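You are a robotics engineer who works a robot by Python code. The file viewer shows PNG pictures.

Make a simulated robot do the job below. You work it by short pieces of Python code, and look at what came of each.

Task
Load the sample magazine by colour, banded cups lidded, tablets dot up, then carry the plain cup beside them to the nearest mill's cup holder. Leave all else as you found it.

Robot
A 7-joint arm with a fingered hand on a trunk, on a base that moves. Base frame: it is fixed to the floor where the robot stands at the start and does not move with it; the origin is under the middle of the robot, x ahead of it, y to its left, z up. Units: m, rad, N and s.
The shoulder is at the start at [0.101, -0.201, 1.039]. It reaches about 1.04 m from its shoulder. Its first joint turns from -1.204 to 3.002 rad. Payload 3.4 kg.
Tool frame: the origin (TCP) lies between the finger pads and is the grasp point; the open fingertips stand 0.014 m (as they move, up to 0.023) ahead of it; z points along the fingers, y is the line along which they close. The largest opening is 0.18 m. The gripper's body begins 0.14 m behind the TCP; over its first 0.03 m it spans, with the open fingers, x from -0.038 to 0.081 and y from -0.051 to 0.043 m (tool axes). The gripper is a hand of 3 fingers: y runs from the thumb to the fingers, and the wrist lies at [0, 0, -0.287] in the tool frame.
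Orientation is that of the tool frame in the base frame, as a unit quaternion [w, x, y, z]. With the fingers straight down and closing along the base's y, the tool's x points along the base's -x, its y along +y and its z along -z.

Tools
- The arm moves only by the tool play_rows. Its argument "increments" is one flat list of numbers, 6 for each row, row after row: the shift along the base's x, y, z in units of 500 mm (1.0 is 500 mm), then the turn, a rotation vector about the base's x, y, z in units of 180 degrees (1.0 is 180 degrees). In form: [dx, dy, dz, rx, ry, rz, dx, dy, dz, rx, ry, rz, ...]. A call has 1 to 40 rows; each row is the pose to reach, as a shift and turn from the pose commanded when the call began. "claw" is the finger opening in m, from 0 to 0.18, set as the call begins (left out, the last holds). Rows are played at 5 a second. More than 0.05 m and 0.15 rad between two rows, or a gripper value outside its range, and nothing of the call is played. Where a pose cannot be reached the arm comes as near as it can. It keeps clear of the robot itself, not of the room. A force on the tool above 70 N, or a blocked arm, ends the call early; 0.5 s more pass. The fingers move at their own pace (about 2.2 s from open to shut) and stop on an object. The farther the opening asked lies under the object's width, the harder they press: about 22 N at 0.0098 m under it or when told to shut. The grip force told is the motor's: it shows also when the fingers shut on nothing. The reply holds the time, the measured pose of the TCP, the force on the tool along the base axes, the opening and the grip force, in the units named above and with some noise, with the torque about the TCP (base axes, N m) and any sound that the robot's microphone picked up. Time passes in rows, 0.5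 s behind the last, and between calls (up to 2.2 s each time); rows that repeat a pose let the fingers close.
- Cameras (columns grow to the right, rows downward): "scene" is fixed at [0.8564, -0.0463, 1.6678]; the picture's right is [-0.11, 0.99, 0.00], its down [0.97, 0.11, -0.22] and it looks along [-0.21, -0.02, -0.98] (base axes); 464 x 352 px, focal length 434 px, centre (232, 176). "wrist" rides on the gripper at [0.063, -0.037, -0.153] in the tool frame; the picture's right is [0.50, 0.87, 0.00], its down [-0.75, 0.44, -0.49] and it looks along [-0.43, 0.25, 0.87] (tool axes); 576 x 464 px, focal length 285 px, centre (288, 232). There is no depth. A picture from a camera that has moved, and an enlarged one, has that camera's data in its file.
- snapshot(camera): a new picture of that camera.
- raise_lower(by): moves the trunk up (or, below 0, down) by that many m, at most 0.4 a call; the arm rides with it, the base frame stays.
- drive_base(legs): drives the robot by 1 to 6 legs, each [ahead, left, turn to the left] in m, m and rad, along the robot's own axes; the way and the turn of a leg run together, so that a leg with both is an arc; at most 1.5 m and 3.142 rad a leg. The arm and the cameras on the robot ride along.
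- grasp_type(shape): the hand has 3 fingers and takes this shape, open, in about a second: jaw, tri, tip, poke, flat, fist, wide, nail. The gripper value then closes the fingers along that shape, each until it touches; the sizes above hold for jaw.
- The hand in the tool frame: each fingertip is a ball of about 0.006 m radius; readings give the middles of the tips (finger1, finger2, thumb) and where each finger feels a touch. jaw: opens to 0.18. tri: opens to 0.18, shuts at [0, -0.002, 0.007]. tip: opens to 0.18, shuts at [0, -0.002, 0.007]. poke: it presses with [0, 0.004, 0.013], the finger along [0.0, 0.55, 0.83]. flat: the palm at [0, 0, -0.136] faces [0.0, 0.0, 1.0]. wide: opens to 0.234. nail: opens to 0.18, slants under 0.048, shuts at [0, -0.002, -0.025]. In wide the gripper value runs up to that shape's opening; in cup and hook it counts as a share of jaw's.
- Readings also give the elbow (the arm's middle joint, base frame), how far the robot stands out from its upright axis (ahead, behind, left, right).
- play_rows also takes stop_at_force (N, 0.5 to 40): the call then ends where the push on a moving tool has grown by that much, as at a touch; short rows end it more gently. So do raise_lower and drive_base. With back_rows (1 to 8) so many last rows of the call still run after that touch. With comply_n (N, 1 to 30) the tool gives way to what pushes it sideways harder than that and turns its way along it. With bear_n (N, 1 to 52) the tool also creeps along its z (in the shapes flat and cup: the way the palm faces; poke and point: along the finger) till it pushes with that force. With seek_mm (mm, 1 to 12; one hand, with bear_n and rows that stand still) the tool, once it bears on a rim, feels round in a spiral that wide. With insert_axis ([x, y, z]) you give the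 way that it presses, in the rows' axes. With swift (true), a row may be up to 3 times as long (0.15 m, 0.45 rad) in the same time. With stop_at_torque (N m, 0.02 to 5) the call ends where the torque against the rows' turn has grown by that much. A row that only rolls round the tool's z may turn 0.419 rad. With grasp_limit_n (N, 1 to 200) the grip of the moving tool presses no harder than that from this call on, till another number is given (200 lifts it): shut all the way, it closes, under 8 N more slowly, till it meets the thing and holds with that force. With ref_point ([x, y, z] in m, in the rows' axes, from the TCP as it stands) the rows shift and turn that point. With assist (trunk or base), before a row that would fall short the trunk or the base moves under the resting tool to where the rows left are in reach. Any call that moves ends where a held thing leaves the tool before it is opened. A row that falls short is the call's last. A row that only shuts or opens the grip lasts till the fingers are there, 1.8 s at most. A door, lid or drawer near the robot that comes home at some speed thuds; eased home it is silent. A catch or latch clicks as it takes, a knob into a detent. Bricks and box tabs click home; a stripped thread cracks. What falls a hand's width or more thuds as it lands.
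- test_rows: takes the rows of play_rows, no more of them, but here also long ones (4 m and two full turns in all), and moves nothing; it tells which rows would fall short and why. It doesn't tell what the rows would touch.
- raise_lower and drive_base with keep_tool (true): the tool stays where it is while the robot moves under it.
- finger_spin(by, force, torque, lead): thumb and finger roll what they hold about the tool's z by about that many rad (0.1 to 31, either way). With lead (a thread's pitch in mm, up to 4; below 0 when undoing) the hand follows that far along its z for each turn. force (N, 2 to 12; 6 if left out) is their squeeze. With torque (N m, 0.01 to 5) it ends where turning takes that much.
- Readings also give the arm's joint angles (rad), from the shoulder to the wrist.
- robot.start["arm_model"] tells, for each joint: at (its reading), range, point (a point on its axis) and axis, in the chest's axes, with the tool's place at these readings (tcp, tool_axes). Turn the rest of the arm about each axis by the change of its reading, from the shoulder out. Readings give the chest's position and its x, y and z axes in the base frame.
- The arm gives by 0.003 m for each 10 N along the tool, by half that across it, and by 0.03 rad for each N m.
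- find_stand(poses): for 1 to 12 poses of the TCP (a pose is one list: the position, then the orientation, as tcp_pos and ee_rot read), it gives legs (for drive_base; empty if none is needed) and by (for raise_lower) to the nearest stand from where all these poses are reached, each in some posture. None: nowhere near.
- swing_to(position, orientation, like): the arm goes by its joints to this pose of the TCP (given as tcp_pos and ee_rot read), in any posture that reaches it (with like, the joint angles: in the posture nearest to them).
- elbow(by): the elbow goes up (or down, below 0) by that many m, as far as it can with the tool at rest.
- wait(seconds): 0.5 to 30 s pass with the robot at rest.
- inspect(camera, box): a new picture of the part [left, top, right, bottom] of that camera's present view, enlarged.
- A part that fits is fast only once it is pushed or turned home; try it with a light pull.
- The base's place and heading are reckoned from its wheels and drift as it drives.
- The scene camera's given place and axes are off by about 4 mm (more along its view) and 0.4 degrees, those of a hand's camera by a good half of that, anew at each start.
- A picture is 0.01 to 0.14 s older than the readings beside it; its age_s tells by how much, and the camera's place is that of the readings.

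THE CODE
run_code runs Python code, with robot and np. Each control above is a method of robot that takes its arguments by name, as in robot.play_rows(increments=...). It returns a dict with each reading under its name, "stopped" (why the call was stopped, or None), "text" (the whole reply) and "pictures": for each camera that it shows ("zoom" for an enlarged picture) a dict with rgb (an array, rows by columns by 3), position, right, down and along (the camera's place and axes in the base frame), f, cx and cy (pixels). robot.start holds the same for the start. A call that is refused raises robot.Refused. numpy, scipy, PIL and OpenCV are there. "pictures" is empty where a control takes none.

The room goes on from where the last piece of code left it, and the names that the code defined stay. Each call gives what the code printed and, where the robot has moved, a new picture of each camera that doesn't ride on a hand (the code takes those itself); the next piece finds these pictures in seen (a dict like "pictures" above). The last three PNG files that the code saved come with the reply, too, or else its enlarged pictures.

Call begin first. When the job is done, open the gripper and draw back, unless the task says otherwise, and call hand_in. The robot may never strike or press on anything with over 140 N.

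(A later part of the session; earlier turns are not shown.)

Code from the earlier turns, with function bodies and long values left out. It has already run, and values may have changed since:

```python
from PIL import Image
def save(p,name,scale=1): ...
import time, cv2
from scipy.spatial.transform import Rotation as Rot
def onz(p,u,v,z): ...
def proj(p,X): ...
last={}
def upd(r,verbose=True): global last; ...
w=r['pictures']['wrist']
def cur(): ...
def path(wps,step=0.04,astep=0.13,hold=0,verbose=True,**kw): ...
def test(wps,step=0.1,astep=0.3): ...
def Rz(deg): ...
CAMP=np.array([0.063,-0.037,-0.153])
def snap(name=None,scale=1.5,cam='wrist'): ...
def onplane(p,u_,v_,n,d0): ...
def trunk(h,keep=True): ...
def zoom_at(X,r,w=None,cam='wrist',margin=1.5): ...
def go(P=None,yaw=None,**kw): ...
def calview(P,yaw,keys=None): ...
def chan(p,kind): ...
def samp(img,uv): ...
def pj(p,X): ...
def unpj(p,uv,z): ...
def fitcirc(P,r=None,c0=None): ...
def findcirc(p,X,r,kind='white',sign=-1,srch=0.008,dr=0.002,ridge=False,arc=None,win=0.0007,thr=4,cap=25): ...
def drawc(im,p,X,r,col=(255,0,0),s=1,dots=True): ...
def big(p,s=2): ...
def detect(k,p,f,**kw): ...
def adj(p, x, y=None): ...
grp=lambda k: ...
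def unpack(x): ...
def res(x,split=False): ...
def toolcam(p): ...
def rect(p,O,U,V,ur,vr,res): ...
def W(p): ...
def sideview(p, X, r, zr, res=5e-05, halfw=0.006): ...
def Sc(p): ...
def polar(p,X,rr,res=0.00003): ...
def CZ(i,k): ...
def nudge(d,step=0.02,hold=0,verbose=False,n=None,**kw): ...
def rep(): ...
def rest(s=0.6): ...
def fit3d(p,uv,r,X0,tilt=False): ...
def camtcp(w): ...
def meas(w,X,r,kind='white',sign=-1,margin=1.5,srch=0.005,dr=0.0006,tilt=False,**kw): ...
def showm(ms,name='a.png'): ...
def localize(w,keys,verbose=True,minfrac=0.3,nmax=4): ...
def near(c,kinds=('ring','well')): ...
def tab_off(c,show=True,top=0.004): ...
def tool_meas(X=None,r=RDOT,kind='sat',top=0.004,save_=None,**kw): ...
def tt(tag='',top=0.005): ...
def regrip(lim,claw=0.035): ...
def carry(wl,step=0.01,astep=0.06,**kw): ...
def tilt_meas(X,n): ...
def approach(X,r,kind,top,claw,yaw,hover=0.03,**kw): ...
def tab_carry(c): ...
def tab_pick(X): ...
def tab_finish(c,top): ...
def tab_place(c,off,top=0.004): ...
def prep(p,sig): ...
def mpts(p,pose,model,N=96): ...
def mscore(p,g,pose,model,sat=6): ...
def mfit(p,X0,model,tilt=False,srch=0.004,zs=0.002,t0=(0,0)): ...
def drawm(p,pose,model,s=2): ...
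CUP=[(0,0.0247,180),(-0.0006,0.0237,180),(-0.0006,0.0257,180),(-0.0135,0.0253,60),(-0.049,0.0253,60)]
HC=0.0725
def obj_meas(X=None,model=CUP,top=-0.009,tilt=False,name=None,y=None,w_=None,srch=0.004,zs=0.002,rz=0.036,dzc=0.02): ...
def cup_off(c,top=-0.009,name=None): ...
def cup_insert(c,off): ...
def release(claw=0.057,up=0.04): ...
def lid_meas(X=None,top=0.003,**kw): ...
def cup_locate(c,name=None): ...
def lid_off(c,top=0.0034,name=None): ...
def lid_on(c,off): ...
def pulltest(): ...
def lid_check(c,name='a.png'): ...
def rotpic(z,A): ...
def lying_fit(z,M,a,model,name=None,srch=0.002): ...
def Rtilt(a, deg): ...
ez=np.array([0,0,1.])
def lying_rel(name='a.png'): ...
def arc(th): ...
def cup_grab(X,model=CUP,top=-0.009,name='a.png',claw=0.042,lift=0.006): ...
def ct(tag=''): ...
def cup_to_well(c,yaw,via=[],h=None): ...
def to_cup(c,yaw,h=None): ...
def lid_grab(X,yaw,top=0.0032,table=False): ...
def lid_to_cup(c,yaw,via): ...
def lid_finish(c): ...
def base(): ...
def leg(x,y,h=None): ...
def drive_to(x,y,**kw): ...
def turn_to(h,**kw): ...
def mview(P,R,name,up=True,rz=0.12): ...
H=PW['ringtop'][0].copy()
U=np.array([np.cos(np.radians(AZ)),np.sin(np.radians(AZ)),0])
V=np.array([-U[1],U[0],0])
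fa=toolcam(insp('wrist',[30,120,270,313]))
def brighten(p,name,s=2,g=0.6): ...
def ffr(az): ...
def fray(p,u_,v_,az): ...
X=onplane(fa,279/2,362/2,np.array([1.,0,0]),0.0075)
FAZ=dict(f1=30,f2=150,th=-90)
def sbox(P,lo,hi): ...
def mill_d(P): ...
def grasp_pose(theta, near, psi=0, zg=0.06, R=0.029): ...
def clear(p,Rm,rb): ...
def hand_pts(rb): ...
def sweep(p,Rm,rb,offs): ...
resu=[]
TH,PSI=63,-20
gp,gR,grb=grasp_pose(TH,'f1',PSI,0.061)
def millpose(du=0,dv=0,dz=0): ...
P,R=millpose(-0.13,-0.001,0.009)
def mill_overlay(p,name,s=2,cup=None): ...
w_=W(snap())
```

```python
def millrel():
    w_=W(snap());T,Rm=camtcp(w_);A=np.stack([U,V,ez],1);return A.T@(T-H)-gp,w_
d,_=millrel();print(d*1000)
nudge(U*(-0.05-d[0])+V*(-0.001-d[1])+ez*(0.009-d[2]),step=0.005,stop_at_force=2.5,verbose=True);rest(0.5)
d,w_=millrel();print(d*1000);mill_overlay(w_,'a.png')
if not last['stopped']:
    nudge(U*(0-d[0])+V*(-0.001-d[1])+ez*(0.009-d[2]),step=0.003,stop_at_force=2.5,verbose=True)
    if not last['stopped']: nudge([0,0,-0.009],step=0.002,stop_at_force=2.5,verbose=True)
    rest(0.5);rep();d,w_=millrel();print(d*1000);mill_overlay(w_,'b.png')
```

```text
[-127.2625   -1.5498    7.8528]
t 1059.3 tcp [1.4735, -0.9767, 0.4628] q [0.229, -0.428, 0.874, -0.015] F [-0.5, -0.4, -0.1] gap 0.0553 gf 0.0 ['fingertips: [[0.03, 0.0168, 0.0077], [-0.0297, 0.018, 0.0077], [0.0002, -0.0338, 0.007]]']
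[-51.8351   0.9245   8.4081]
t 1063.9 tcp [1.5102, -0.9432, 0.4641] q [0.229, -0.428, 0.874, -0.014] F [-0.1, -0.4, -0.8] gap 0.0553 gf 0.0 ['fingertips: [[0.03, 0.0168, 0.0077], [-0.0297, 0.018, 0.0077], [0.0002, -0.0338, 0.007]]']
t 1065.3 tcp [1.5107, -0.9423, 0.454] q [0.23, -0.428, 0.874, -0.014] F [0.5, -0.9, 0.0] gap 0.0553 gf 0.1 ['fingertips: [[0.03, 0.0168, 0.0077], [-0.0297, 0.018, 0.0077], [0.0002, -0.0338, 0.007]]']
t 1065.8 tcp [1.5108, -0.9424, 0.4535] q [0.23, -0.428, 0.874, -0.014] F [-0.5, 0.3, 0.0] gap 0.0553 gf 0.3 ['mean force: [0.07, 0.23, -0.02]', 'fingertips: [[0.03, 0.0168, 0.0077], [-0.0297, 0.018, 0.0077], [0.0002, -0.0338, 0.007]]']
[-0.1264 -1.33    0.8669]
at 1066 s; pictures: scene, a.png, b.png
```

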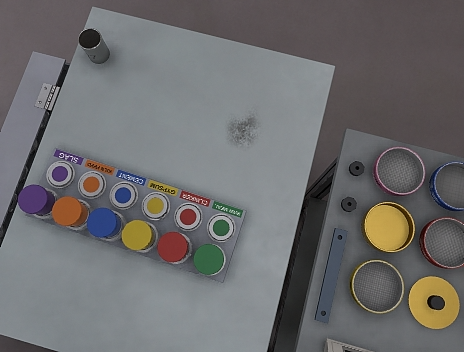

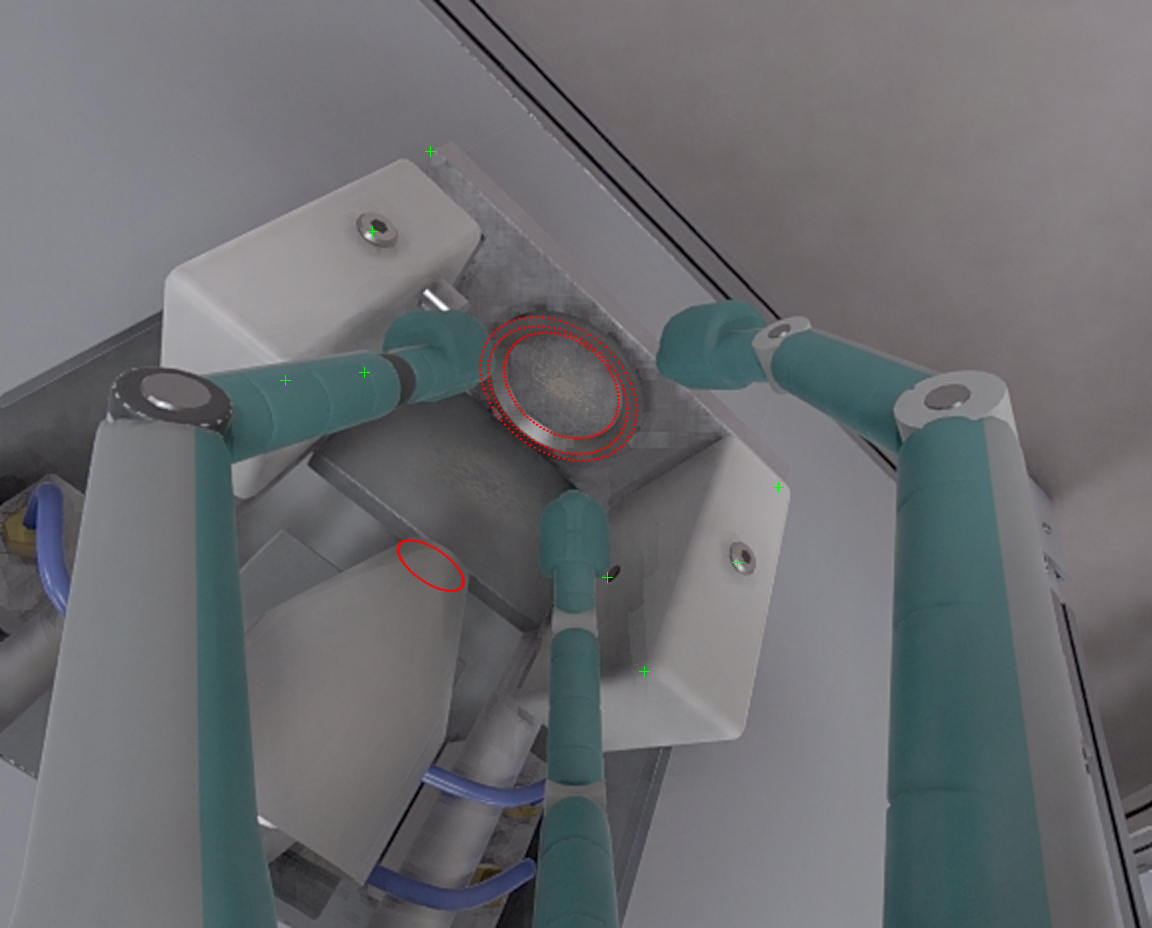

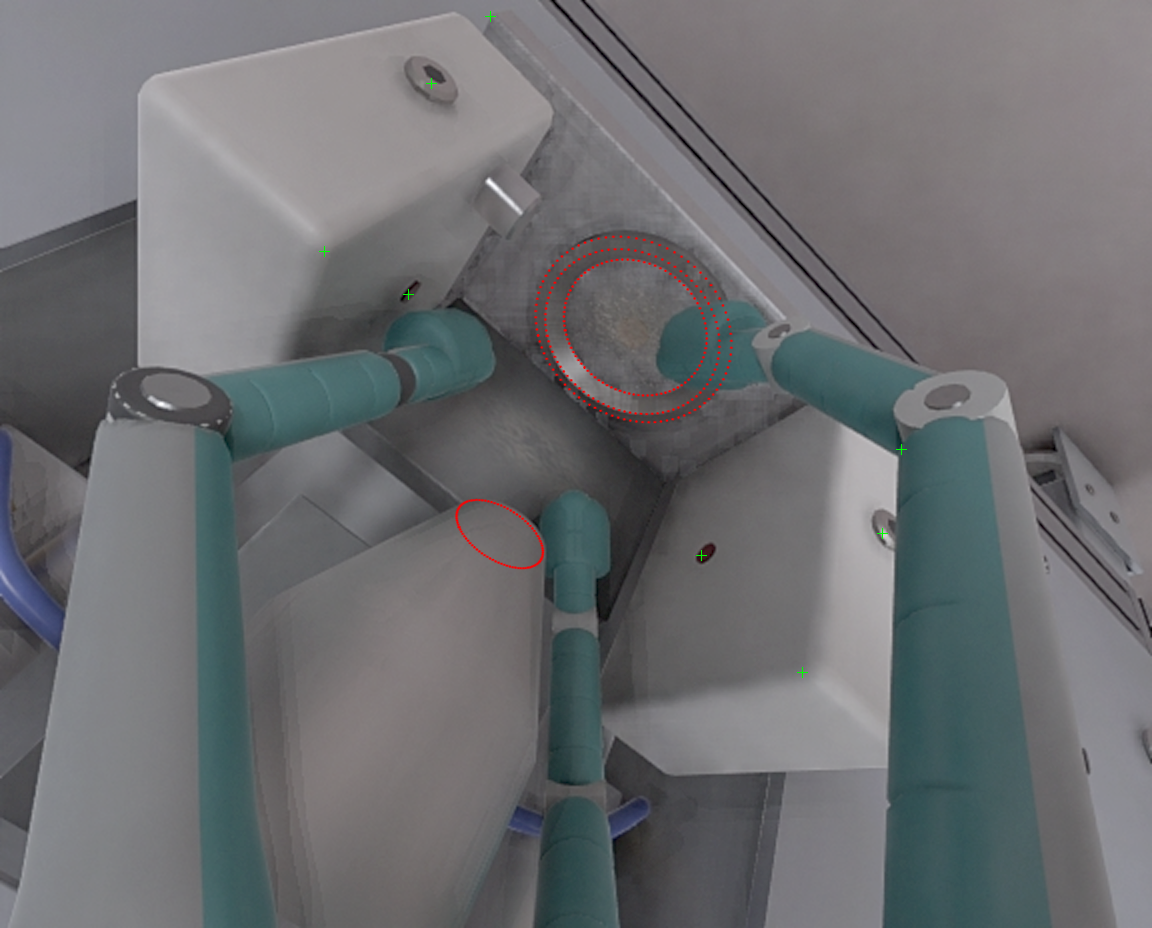

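```python
REF=w_
nudge([0,0,0.021],step=0.003,stop_at_force=2.5,verbose=True)
assert not last['stopped']
nudge(-U*0.12,step=0.005,stop_at_force=2.5,verbose=True)
assert not last['stopped']
BM=base().copy();HM=H.copy();print(BM)
p_,R_=cur()
wps=[(p_-U*0.06+[0,0,0.03],None)];print(test(wps));path(wps,verbose=False)
r=upd(robot.drive_base(legs=[[-0.2,0,0]]),False);print(base())
for hh in (0.15,0.42):
    trunk(hh,keep=False);print(last['tcp_pos'],last['ee_rot'],last['joint angles'],last['elbow'],last['stands out'],last['stopped'])
```

```text
t 1068.0 tcp [1.5115, -0.9439, 0.4766] q [0.23, -0.428, 0.874, -0.014] F [-1.0, -0.3, -0.6] gap 0.0553 gf 0.1 ['fingertips: [[0.03, 0.0168, 0.0077], [-0.0297, 0.018, 0.0077], [0.0002, -0.0338, 0.007]]']
t 1073.3 tcp [1.4226, -1.0229, 0.4755] q [0.23, -0.428, 0.874, -0.014] F [-0.7, -1.6, -0.7] gap 0.0553 gf 0.0 ['fingertips: [[0.03, 0.0168, 0.0077], [-0.0297, 0.018, 0.0077], [0.0002, -0.0338, 0.007]]']
[ 0.7529 -1.4215  0.737 ]
every row is in reach
fingertips at the last pose, as now bent (base frame): [[1.353, -1.075, 0.484], [1.384, -1.03, 0.507], [1.406, -1.085, 0.508]]
[ 0.6097 -1.5551  0.746 ]
[1.2353, -1.1968, 0.6416] [0.231, -0.428, 0.874, -0.015] [1.155, 0.627, -1.18, 1.948, 0.565, -1.677, -0.625] [1.1467, -1.6059, 0.838] [0.747, 0.29, 0.258, 0.483] None
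[1.2341, -1.1969, 0.9111] [0.231, -0.426, 0.874, -0.013] [0.932, 0.492, -1.114, 1.651, 0.559, -1.588, -0.789] [1.0785, -1.608, 1.1088] [0.747, 0.29, 0.258, 0.443] None
at 1082 s; pictures: scene
```

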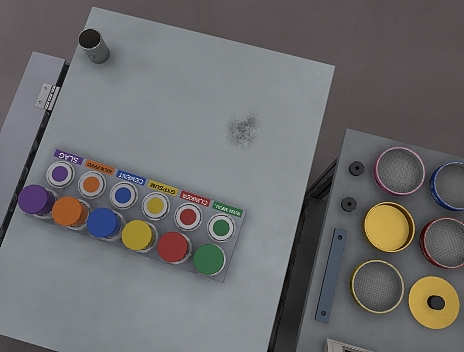

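```python
turn_to(0);drive_to(-0.3,-1.3);drive_to(-0.3,-0.30)
rest(1);print(last['tcp_pos'],last['ee_rot'],last['joint angles'])
w_=W(snap());im=big(w_,1.5);drawc(im,w_,[0.3957,-0.417,0.7927],0.0247,s=1.5);Image.fromarray(im).save('a.png')
```

```text
[ 0.6095 -1.5546  0.009 ] None [1.3125, -1.7082, 0.9126]
[-0.3125 -1.3     0.003 ] None [0.3933, -1.4601, 0.9119]
[-0.3077 -0.3042  0.012 ] None [0.3965, -0.4521, 0.9137]
[0.3981, -0.4543, 0.9127] [0.212, -0.086, 0.969, -0.094] [0.932, 0.494, -1.112, 1.651, 0.56, -1.588, -0.789]
at 1096 s; pictures: scene, a.png
```

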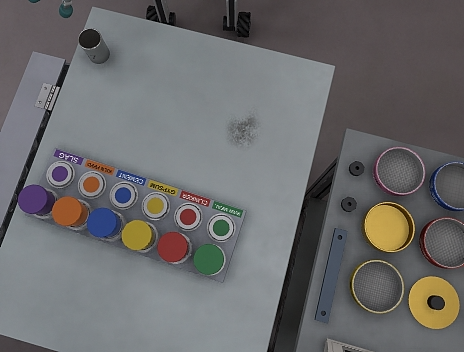

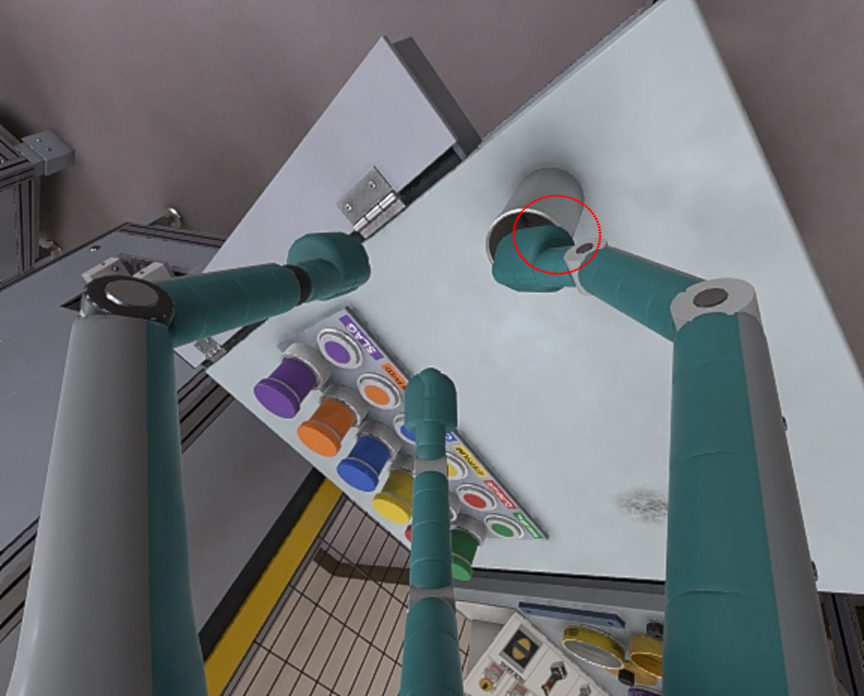

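```python
PCn=onz(w_,530/1.5,245/1.5,0.7927);print(PCn)
RG=Rot.from_matrix(gR)
def cup_tcp(top): return top-ez*HC+gp
wps=[(cup_tcp(PCn)+[-0.015,0,0.075],RG)];print(test(wps+[(cup_tcp(PCn),RG)]))
path(wps,step=0.02,claw=0.078,verbose=False);rest(1)
PL=CUP[:3]
m=obj_meas(PCn,PL,srch=0.008,zs=0.002,name='a.png');print(m['X'],m['s'],m['T']);snap('b.png');
```

```text
[ 0.4106 -0.4229  0.7927]
every row is in reach
fingertips at the last pose, as now bent (base frame): [[0.379, -0.411, 0.758], [0.433, -0.399, 0.781], [0.412, -0.454, 0.782]]
[ 0.4153 -0.4217  0.7932] 1.9503235376306267 [ 0.3894 -0.419   0.8557]
at 1098 s; pictures: scene, a.png, b.png
```

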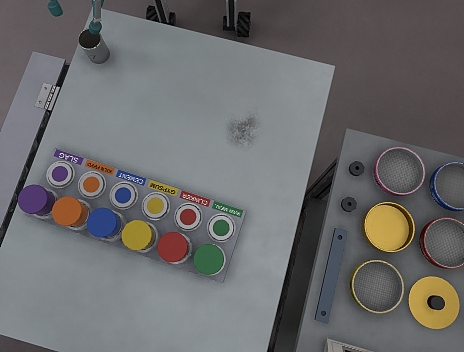

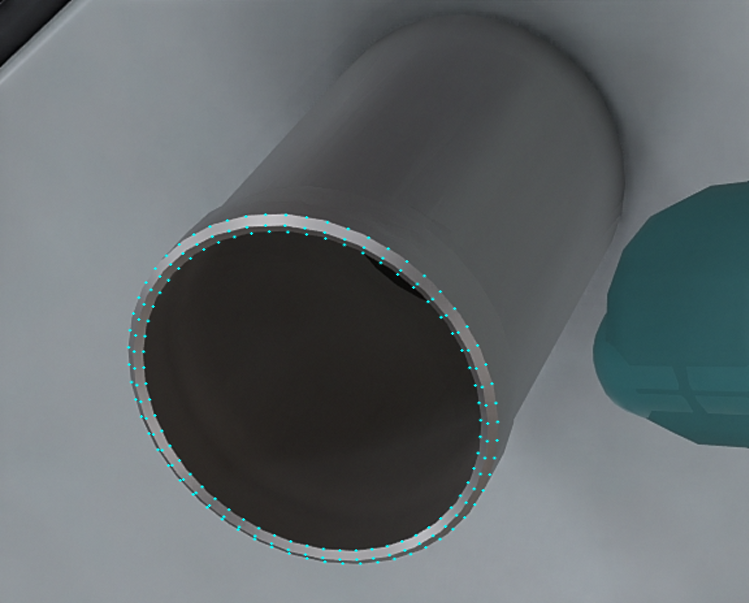

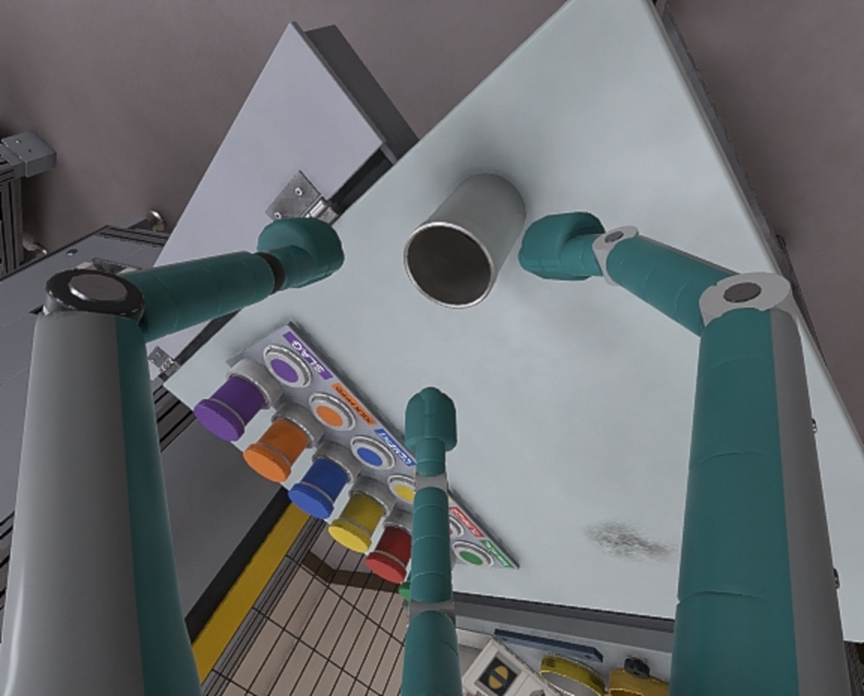

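```python
e=cup_tcp(m['X'])-m['T']
nudge(e+[0,0,0.05],step=0.008,hold=1);nudge([0,0,-0.05],step=0.006,stop_at_force=3,verbose=True);rest(0.5)
for i in range(3):
    m=obj_meas(m['X'],PL,srch=0.003,zs=0.002);e=cup_tcp(m['X'])-m['T'];print(e*1000,m['s'])
    if np.linalg.norm(e)<0.0009: break
    nudge(e*0.8,hold=2);rest(0.5)
nudge([0,0,0],claw=0.058,hold=3,verbose=True)
nudge([0,0,0],claw=0.042,hold=6,verbose=True)
CT=gR.T@(ez*HC-gp)
def pm(tag='',name=None):
    w_=W(snap());T,Rm=camtcp(w_);global CT
    m=obj_meas(T+Rm@CT,PL,tilt=True,w_=w_,srch=0.002,name=name);CT=m['tool']
    tl=[l for l in last['text'].split('\n') if l.startswith(('touch','mean'))]
    print(tag,last['t'],'top',m['X'],'tool',m['tool']*1000,'tilt',m['tilt'],'s %.2f'%m['s'],'gf',last['gripper_force'],tl,last['stopped']);return m
pm('closed')
nudge([0,0,0.005],step=0.002,hold=2);m=pm('lifted','a.png')
```

```text
t 1102.2 tcp [0.4111, -0.4213, 0.7817] q [0.209, -0.087, 0.969, -0.099] F [-0.2, 1.0, 0.4] gap 0.0777 gf 0.0 ['fingertips: [[0.0385, 0.0233, 0.0076], [-0.0388, 0.0219, 0.0081], [0.0008, -0.0448, 0.0069]]']
[-1.5297 -0.9757 -0.6727] 1.8313613573590866
[-0.0574  0.0127  0.3032] 1.7959880707208515
t 1105.5 tcp [0.4092, -0.4219, 0.7805] q [0.21, -0.088, 0.969, -0.098] F [1.6, -0.3, 0.5] gap 0.058 gf 0.1 ['mean force: [-0.02, 0.1, 0.12]', 'fingertips: [[0.031, 0.0181, 0.0059], [-0.0316, 0.0181, 0.0073], [-0.0001, -0.0349, 0.007]]']
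t 1107.7 tcp [0.4089, -0.4218, 0.7805] q [0.208, -0.087, 0.969, -0.098] F [-0.1, 0.9, 0.5] gap 0.0497 gf 17.0 ['mean force: [-0.47, 0.02, 0.13]', 'fingertips: [[0.0259, 0.0161, 0.0066], [-0.0251, 0.0157, 0.0067], [0.0004, -0.0287, 0.0056]]', 'touch: [[0.0241, 0.0136, 0.0076], [-0.0219, 0.0138, 0.0056], [0.0, -0.0262, 0.0054]]']
closed 1107.7 top [ 0.4141 -0.4213  0.7913] tool [-7.7474 -3.0906 -7.9733] tilt [-0.0174 -0.0105] s 1.29 gf 17.0 ['mean force: [-0.47, 0.02, 0.13]', 'touch: [[0.0241, 0.0136, 0.0076], [-0.0219, 0.0138, 0.0056], [0.0, -0.0262, 0.0054]]'] None
lifted 1108.8 top [ 0.4128 -0.4207  0.794 ] tool [-6.971  -2.7736 -7.7912] tilt [-0.055   0.0037] s 1.29 gf 16.1 ['mean force: [-0.14, 0.18, -1.87]', 'touch: [[0.0223, 0.0133, 0.0076], [-0.0219, 0.0139, 0.0059], [-0.0003, -0.0259, 0.0061]]'] None
at 1109 s; pictures: scene, a.png
```

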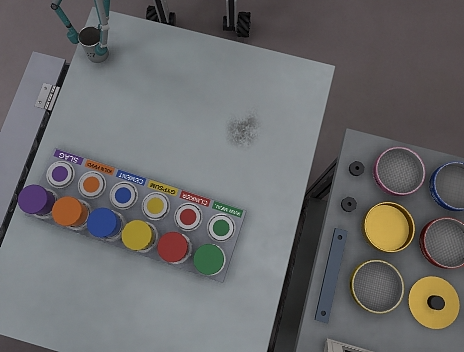

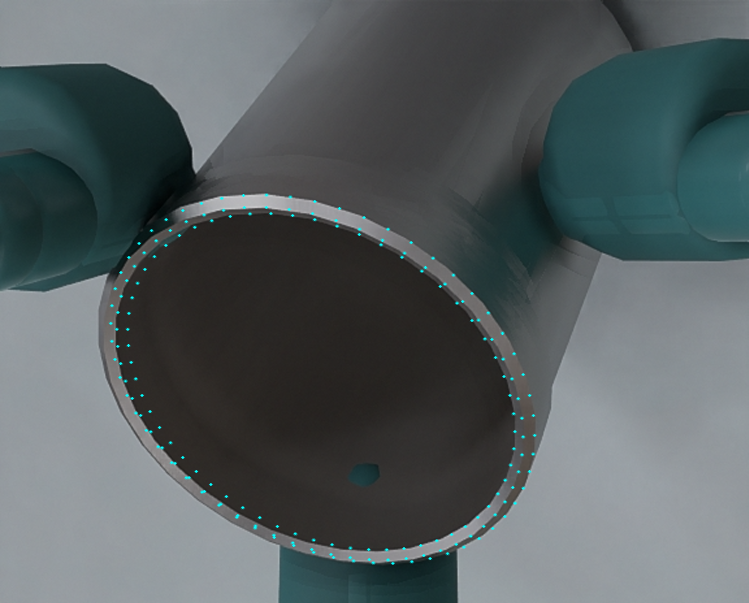

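```python
import inspect as _i
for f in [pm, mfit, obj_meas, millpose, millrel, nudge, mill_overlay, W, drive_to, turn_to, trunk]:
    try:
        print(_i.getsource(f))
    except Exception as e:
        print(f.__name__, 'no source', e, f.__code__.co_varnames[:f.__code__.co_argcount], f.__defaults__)
rep()
w=snap('wrist')
print(type(w))
```

```text
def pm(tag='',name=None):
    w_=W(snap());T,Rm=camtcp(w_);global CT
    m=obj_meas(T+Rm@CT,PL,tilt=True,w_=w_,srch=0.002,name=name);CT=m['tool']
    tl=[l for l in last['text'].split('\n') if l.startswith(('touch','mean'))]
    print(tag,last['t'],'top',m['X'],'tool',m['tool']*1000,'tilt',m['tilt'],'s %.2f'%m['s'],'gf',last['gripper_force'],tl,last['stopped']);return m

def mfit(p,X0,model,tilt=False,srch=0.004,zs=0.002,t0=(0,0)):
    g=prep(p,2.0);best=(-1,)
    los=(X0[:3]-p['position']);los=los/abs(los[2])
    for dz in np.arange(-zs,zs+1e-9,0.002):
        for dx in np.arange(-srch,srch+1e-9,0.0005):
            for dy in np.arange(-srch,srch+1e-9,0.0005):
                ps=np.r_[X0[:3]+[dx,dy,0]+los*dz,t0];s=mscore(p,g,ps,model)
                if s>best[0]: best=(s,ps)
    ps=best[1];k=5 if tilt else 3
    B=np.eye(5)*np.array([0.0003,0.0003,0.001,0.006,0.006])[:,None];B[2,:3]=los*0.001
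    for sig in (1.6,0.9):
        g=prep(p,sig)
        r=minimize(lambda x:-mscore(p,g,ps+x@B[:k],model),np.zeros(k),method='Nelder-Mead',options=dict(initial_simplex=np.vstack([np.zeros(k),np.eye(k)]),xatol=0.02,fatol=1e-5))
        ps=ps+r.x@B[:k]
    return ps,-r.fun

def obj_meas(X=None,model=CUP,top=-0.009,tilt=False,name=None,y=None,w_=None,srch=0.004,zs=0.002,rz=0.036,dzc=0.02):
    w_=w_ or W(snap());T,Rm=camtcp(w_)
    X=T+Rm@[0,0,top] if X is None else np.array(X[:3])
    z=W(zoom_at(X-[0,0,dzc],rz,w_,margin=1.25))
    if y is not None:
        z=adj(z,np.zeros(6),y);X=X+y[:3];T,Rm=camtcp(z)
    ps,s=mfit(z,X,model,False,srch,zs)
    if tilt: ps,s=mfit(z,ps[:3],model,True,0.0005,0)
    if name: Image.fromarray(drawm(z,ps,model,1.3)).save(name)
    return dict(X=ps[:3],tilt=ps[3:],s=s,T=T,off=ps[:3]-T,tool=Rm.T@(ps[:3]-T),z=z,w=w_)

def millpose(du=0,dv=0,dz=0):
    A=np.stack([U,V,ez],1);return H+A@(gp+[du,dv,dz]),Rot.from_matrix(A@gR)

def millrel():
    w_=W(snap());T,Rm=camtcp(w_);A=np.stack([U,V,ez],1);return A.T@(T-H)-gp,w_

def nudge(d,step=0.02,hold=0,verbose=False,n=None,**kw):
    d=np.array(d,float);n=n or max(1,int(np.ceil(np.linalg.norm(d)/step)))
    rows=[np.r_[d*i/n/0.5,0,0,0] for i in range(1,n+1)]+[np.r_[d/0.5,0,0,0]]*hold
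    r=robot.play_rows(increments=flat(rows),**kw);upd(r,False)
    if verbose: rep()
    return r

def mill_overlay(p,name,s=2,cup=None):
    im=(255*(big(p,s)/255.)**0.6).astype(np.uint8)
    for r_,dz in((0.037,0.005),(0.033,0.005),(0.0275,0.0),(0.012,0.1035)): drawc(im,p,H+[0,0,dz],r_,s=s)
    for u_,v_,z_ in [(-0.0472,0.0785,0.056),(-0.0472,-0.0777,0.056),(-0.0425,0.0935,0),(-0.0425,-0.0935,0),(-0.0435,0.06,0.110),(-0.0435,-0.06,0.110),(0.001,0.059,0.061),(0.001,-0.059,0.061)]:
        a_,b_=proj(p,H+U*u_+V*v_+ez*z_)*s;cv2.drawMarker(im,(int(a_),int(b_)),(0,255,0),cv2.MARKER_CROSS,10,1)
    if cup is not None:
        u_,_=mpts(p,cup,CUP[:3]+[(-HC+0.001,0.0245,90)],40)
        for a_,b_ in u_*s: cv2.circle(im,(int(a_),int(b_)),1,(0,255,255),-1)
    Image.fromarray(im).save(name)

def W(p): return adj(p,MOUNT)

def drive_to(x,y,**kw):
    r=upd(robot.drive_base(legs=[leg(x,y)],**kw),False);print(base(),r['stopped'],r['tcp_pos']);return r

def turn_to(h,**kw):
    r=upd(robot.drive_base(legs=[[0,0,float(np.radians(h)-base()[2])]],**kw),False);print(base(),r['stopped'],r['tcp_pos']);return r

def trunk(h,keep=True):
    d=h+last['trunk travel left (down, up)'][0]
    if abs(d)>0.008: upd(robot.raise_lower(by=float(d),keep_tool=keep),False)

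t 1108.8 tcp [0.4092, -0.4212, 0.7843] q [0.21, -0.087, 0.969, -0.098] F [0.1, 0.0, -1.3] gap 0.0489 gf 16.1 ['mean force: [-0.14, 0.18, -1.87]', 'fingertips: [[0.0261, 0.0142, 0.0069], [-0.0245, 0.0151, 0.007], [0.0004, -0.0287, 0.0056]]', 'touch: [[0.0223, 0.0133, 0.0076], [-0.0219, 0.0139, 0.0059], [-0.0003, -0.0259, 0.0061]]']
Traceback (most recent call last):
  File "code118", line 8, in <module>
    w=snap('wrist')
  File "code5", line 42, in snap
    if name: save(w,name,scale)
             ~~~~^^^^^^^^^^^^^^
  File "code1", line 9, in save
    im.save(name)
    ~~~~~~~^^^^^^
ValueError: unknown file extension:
at 1109 s; pictures: none, as the robot has not moved
```

```python
w_=W(snap('w.png'));T,Rm=camtcp(w_)
print(CT,PL,gp,gR)
X=T+Rm@CT
z=W(zoom_at(X-[0,0,0.02],0.045,w_,margin=1.25))
save(z,'z0.png',1)
res=[]
for t0 in [(0,0),(0.05,0),(-0.05,0),(0,0.05),(0,-0.05)]:
    ps,s=mfit(z,X,PL,True,0.004,0.002,t0);res.append((s,ps));print(t0,ps,s)
s,ps=max(res,key=lambda a:a[0])
Image.fromarray(drawm(z,ps,PL,1.3)).save('z1.png')
```

```text
[-0.007  -0.0028 -0.0078] [(0, np.float64(0.0247), 180), (np.float64(-0.0006), np.float64(0.0236), 180), (np.float64(-0.0006), np.float64(0.0258), 180)] [-0.0046  0.0017  0.0603] [[-0.8961 -0.1224  0.4266]
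 [-0.2059  0.9662 -0.1553]
 [-0.3932 -0.227  -0.891 ]]
(0, 0) [ 0.4131 -0.4206  0.7938 -0.0597  0.0001] 1.3650841300920027
(0.05, 0) [ 0.4128 -0.4207  0.794  -0.0526  0.0017] 1.3674656168395236
(-0.05, 0) [ 0.4131 -0.4206  0.7938 -0.0596 -0.    ] 1.3650880804056156
(0, 0.05) [ 0.4131 -0.4206  0.7938 -0.0597  0.    ] 1.3650842278935704
(0, -0.05) [ 0.4128 -0.4207  0.794  -0.053   0.0015] 1.367530770192996
at 1109 s; pictures: w.png, z0.png, z1.png
```

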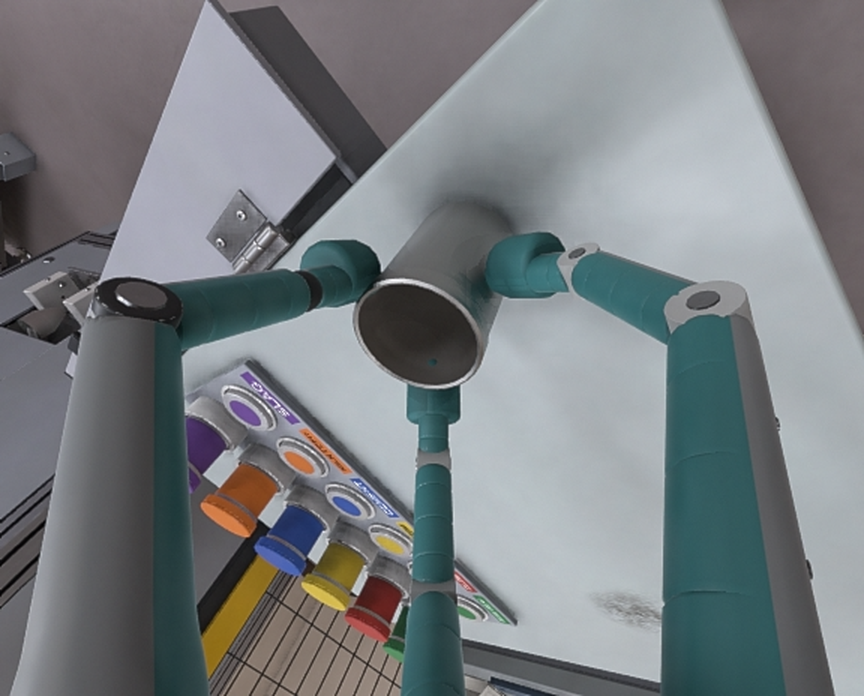

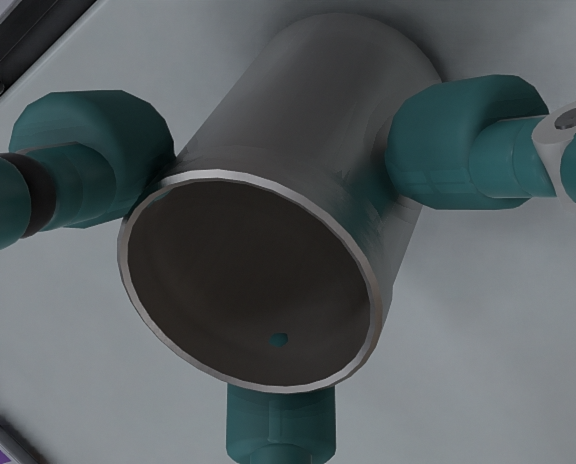

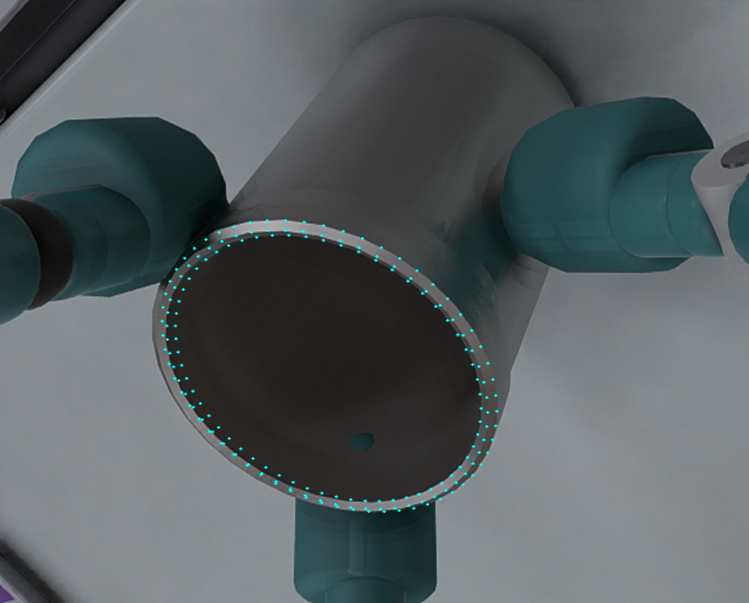

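```python
res=[]
for dz in (0.002,0.005,0.008,0.012):
  for t0 in [(0,0),(0.08,0),(-0.08,0),(0,0.08),(0,-0.08),(0.08,0.08),(-0.08,-0.08),(-0.08,0.08),(0.08,-0.08)]:
    los=(X-z['position']);los/=abs(los[2])
    ps,s=mfit(z,X-los*dz,PL,True,0.002,0.0,t0);res.append((s,ps))
res.sort(key=lambda a:-a[0])
for s,ps in res[:8]: print(ps,s)
s,ps=res[0]
Image.fromarray(drawm(z,ps,PL+[(-HC+0.001,0.0245,90)],1.5)).save('z1.png')
```

```text
[ 0.4112 -0.4214  0.7963 -0.0711  0.0395] 1.787182943600764
[ 0.4112 -0.4214  0.7963 -0.0712  0.0395] 1.7871801473939068
[ 0.4112 -0.4214  0.7963 -0.0711  0.0395] 1.787178814413655
[ 0.4112 -0.4214  0.7963 -0.0711  0.0395] 1.7871781940179408
[ 0.4112 -0.4214  0.7963 -0.0711  0.0395] 1.787177977760479
[ 0.4112 -0.4214  0.7963 -0.0712  0.0395] 1.7871754431806803
[ 0.4112 -0.4214  0.7963 -0.0711  0.0395] 1.78717481060957
[ 0.4112 -0.4214  0.7963 -0.0712  0.0395] 1.7871736147741641
at 1109 s; pictures: z1.png
```

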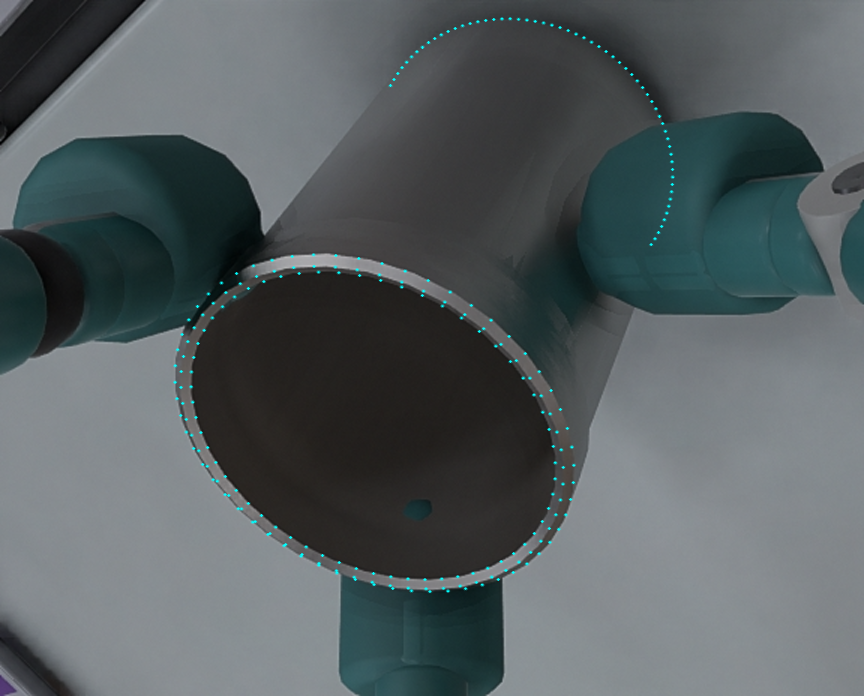

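```python
n=np.array([ps[3],ps[4],1.]);n/=np.linalg.norm(n)
tc=np.array(last['touch']);ft=np.array(last['fingertips'])
print(last['text'])
for P in list(tc)+list(ft):
    Q=T+Rm@P-ps[:3];h=Q@n;r=Q-h*n;print('depth %.1f r %.1f az %.0f'%(h*1000,np.linalg.norm(r)*1000,np.degrees(np.arctan2(r[1],r[0]))))
CT=Rm.T@(ps[:3]-T);print(CT,Rm.T@n, gR.T@ez, gR.T@(np.array([0,0,HC])-gp))
```

```text
t: 1108.8
tcp_pos: [0.4092, -0.4212, 0.7843]
ee_rot: [0.21, -0.087, 0.969, -0.098]
force: [0.1, 0.0, -1.3]
mean force: [-0.14, 0.18, -1.87]
ft_torque: [-0.01, -0.01, 0.02]
finger_gap: 0.0489
gripper_force: 16.1
shape: jaw
fingertips: [[0.0261, 0.0142, 0.0069], [-0.0245, 0.0151, 0.007], [0.0004, -0.0287, 0.0056]]
touch: [[0.0223, 0.0133, 0.0076], [-0.0219, 0.0139, 0.0059], [-0.0003, -0.0259, 0.0061]]
joint angles: [0.845, 0.353, -1.216, 1.344, 0.433, -1.342, -0.761]
elbow: [0.0018, -0.6029, 1.0693]
joints allow a turn about the tool's z of: [4.538, -2.967]
trunk travel left (down, up): [-0.418, 0.125]
robot x, y, heading: [-0.3087, -0.3007, 0.01]
stands out: [0.757, 0.279, 0.264, 0.392]
chest position: [-0.3007, -0.3042, 1.3123]
chest axes: [[0.9998, 0.0113, -0.0136], [-0.0113, 0.9999, 0.0031], [0.0137, -0.0029, 0.9999]]
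depth -29.2 r 24.0 az 158
depth -13.1 r 25.6 az 46
depth -13.3 r 24.9 az -82
depth -30.0 r 27.7 az 161
depth -13.4 r 28.5 az 44
depth -12.6 r 27.6 az -84
[-0.0062 -0.0038 -0.0104] [-0.3323 -0.1787 -0.9261] [-0.3932 -0.227  -0.891 ] [-0.0086 -0.005  -0.0086]
at 1109 s; pictures: none, as the robot has not moved
```

```python
CN=Rm.T@n
def pm2(tag='',name=None):
    global CT,CN
    w_=W(snap());T,Rm=camtcp(w_);X=T+Rm@CT;n=Rm@CN
    z=W(zoom_at(X-n*0.02,0.045,w_,margin=1.25))
    best=None
    for dt in [(0,0),(-0.04,0.025)]:
        ps,s=mfit(z,X,PL,True,0.001,0.002,(n[0]/n[2]+dt[0],n[1]/n[2]+dt[1]))
        if best is None or s>best[1]: best=(ps,s)
    ps,s=best
    n=np.array([ps[3],ps[4],1.]);n/=np.linalg.norm(n)
    CT=Rm.T@(ps[:3]-T);CN=Rm.T@n
    if name: Image.fromarray(drawm(z,ps,PL+[(-HC+0.001,0.0245,90)],1.3)).save(name)
    tl=[l for l in last['text'].split('\n') if l.startswith(('touch','mean'))]
    print(tag,last['t'],'top',ps[:3],'bot',ps[:3]-n*HC,'tool',CT*1000,'ang %.1f'%np.degrees(np.arccos(-CN[2])),'tilt',ps[3:],'s %.2f'%s,'gf',last['gripper_force'],tl,last['stopped'])
    return dict(ps=ps,n=n,top=ps[:3],bot=ps[:3]-n*HC,s=s,w=w_,z=z)
m=pm2('start')
nudge([0,0,0.004],step=0.002,hold=3);m=pm2('up')
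rest(10);m=pm2('10s')
rest(10);m=pm2('20s','z1.png')
```

```text
start 1108.8 top [ 0.4112 -0.4214  0.7962] bot [ 0.4163 -0.4241  0.724 ] tool [ -6.2269  -3.7836 -10.3919] ang 22.2 tilt [-0.0709  0.0377] s 1.86 gf 16.1 ['mean force: [-0.14, 0.18, -1.87]', 'touch: [[0.0223, 0.0133, 0.0076], [-0.0219, 0.0139, 0.0059], [-0.0003, -0.0259, 0.0061]]'] None
up 1109.9 top [ 0.4102 -0.421   0.8017] bot [ 0.4157 -0.4233  0.7294] tool [ -6.2895  -4.6098 -10.2473] ang 22.0 tilt [-0.0756  0.0327] s 1.79 gf 15.3 ['mean force: [-0.11, 0.07, -2.13]', 'touch: [[0.0229, 0.0131, 0.0083], [-0.0216, 0.0127, 0.0062], [-0.0001, -0.0257, 0.0061]]'] None
10s 1119.9 top [ 0.4104 -0.4229  0.8015] bot [ 0.4166 -0.4244  0.7293] tool [ -6.1123  -6.2771 -10.0377] ang 21.7 tilt [-0.0868  0.0203] s 1.82 gf 15.4 ['mean force: [-0.01, -0.02, -1.99]', 'touch: [[0.0227, 0.0107, 0.0087], [-0.022, 0.0102, 0.0051], [0.0001, -0.028, 0.0063]]'] None
20s 1129.9 top [ 0.41   -0.4225  0.8017] bot [ 0.417  -0.4251  0.7295] tool [ -5.9582  -5.8748 -10.3973] ang 20.9 tilt [-0.0962  0.0352] s 1.83 gf 17.5 ['mean force: [-0.01, -0.06, -1.99]', 'touch: [[0.0227, 0.0106, 0.0076], [-0.0233, 0.0112, 0.0061], [-0.0004, -0.0281, 0.0064]]'] None
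at 1130 s; pictures: scene, z1.png
```

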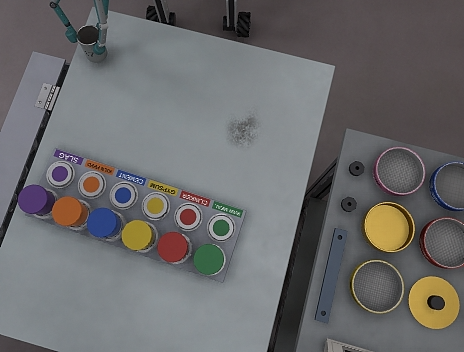

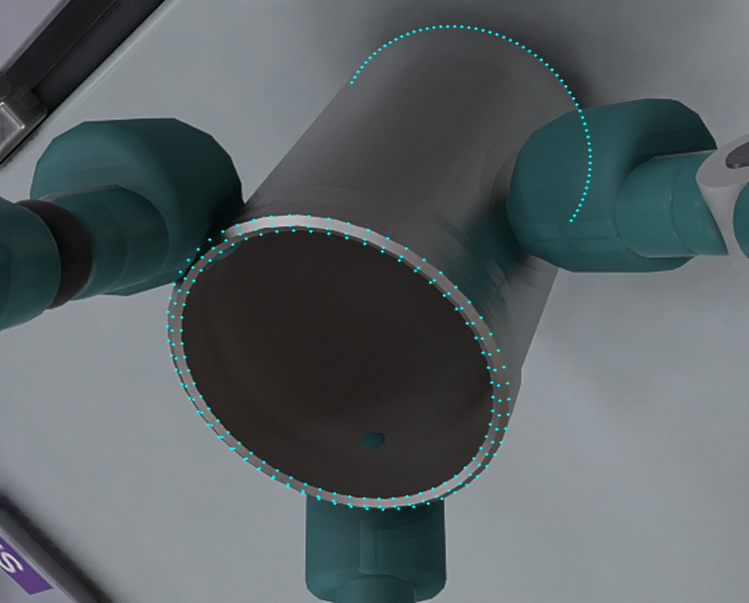

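```python
nudge([0,0,0.075],step=0.008,hold=2);m=pm2('lift')
r=drive_to(-0.33,-0.55,stop_at_force=30);m=pm2('d1','z1.png');save(m['w'],'w.png',1.5)
```

```text
lift 1132.4 top [ 0.4118 -0.4239  0.8759] bot [ 0.419  -0.4265  0.8038] tool [ -5.936   -5.8155 -10.3764] ang 20.7 tilt [-0.0997  0.0361] s 1.81 gf 17.3 ['mean force: [-0.34, 0.31, -2.05]', 'touch: [[0.0225, 0.0109, 0.0076], [-0.0228, 0.0104, 0.0057], [0.0004, -0.0277, 0.0062]]'] None
[-0.326  -0.5463  0.009 ] None [0.3882, -0.6701, 0.8645]
d1 1138.0 top [ 0.3903 -0.6702  0.8762] bot [ 0.3976 -0.6726  0.8041] tool [ -5.9737  -5.7854 -10.4092] ang 20.7 tilt [-0.1003  0.0338] s 1.91 gf 17.1 ['touch: [[0.0229, 0.0106, 0.0078], [-0.0226, 0.0109, 0.0066], [0.0004, -0.0274, 0.0058]]'] None
at 1138 s; pictures: scene, z1.png, w.png
```

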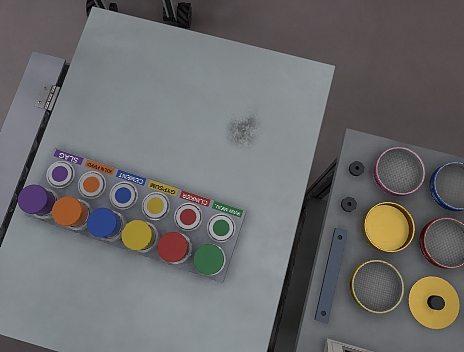

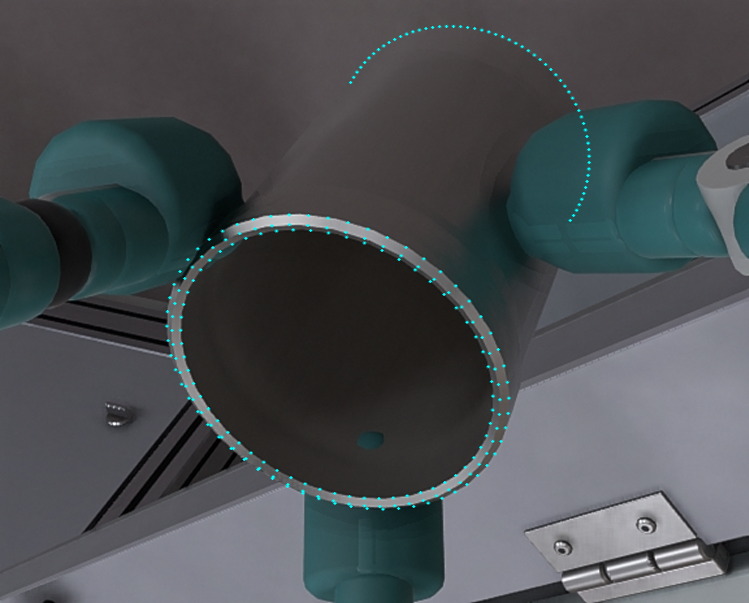

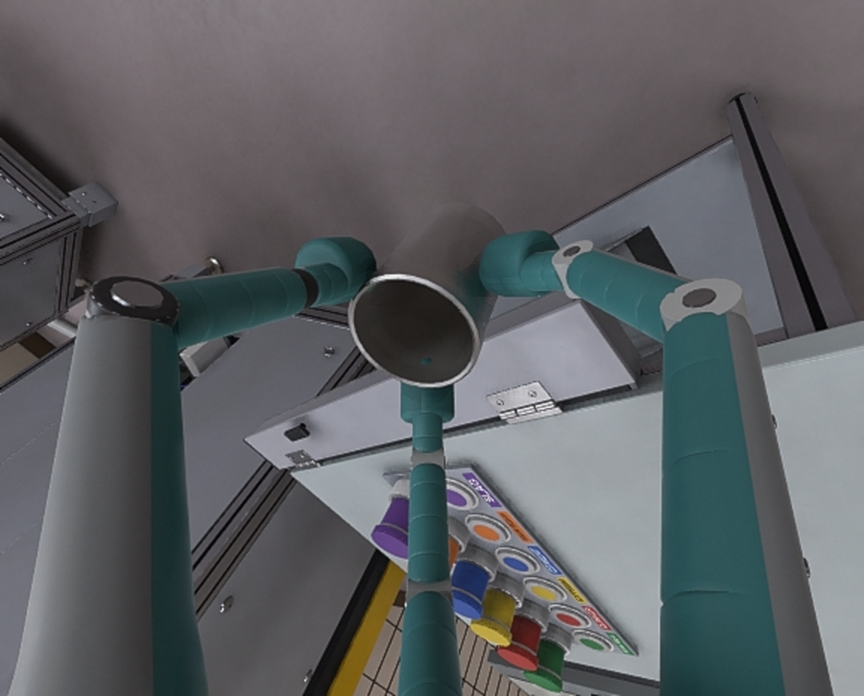

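```python
r=drive_to(-0.30,-1.30,stop_at_force=30);m=pm2('d2','z1.png');save(m['w'],'w.png',1.5)
```

```text
[-0.3078 -1.2884 -0.006 ] None [0.4081, -1.4157, 0.8646]
d2 1153.4 top [ 0.4097 -1.4165  0.8769] bot [ 0.4169 -1.4189  0.8048] tool [ -5.6725  -5.8903 -10.5075] ang 20.6 tilt [-0.0991  0.0333] s 1.82 gf 17.5 ['touch: [[0.0232, 0.0108, 0.0087], [-0.0222, 0.0117, 0.006], [-0.0003, -0.0286, 0.0067]]'] None
at 1153 s; pictures: scene, z1.png, w.png
```

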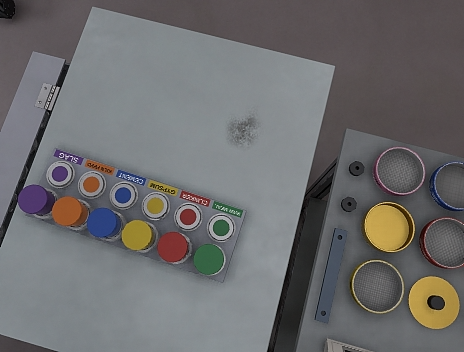

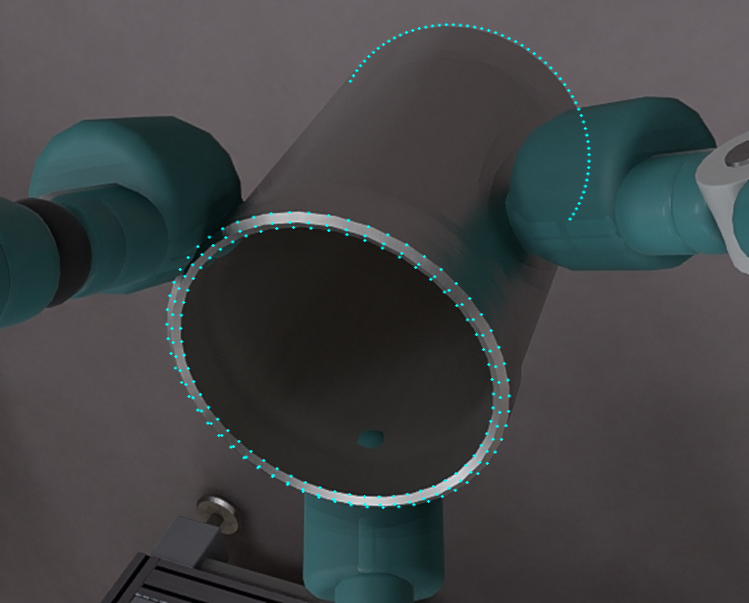

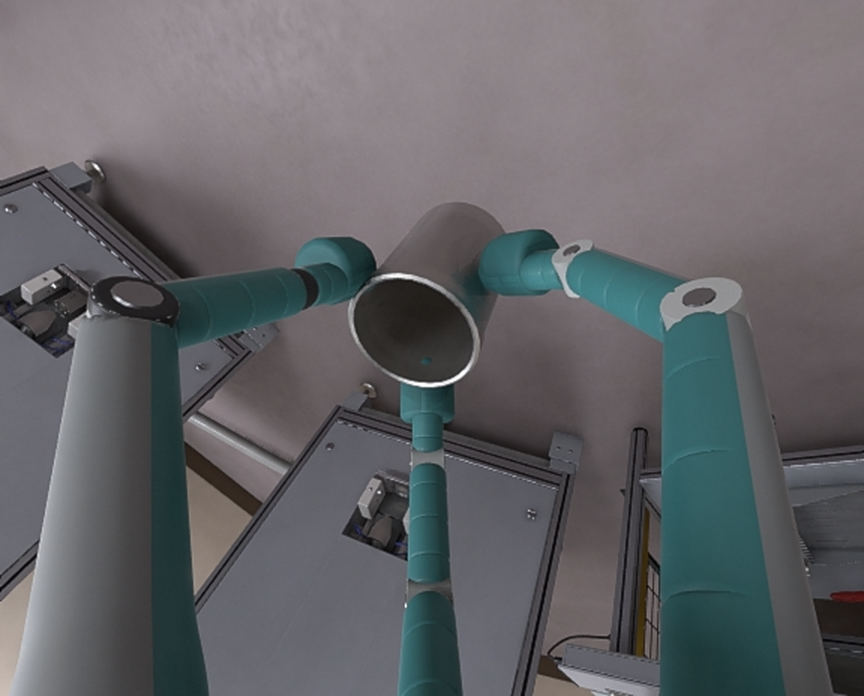

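```python
r=upd(robot.raise_lower(by=-0.40,stop_at_force=30),False);rep();print(last['trunk travel left (down, up)'],last['stopped']);m=pm2('low')
if last['stopped'] is None:
    r=drive_to(0.61,-1.555,stop_at_force=30);m=pm2('d3','z1.png');save(m['w'],'w.png',1.5)
```

```text
t 1178.8 tcp [0.4066, -1.4141, 0.4648] q [0.209, -0.081, 0.969, -0.1] F [-0.6, -0.2, -1.9] gap 0.0495 gf 17.9 ['fingertips: [[0.0259, 0.0133, 0.0066], [-0.0249, 0.0118, 0.0067], [-0.0001, -0.0314, 0.0064]]', 'touch: [[0.0229, 0.0102, 0.0078], [-0.0224, 0.0118, 0.0062], [-0.0003, -0.0285, 0.0064]]']
[-0.018, 0.525] None
low 1178.8 top [ 0.4081 -1.4158  0.4775] bot [ 0.4165 -1.4189  0.4056] tool [ -5.3738  -5.7901 -10.5163] ang 19.7 tilt [-0.1162  0.0423] s 1.70 gf 17.9 ['touch: [[0.0229, 0.0102, 0.0078], [-0.0224, 0.0118, 0.0062], [-0.0003, -0.0285, 0.0064]]'] None
[ 0.6114 -1.5388  0.003 ] None [1.3262, -1.6689, 0.4643]
d3 1198.7 top [ 1.3289 -1.6706  0.4765] bot [ 1.3377 -1.6731  0.4046] tool [ -5.1835  -5.9509 -10.612 ] ang 19.5 tilt [-0.1218  0.0358] s 1.65 gf 17.7 ['touch: [[0.0232, 0.0105, 0.0062], [-0.0217, 0.0105, 0.0063], [0.0, -0.0277, 0.0062]]'] None
at 1199 s; pictures: scene, z1.png, w.png
```

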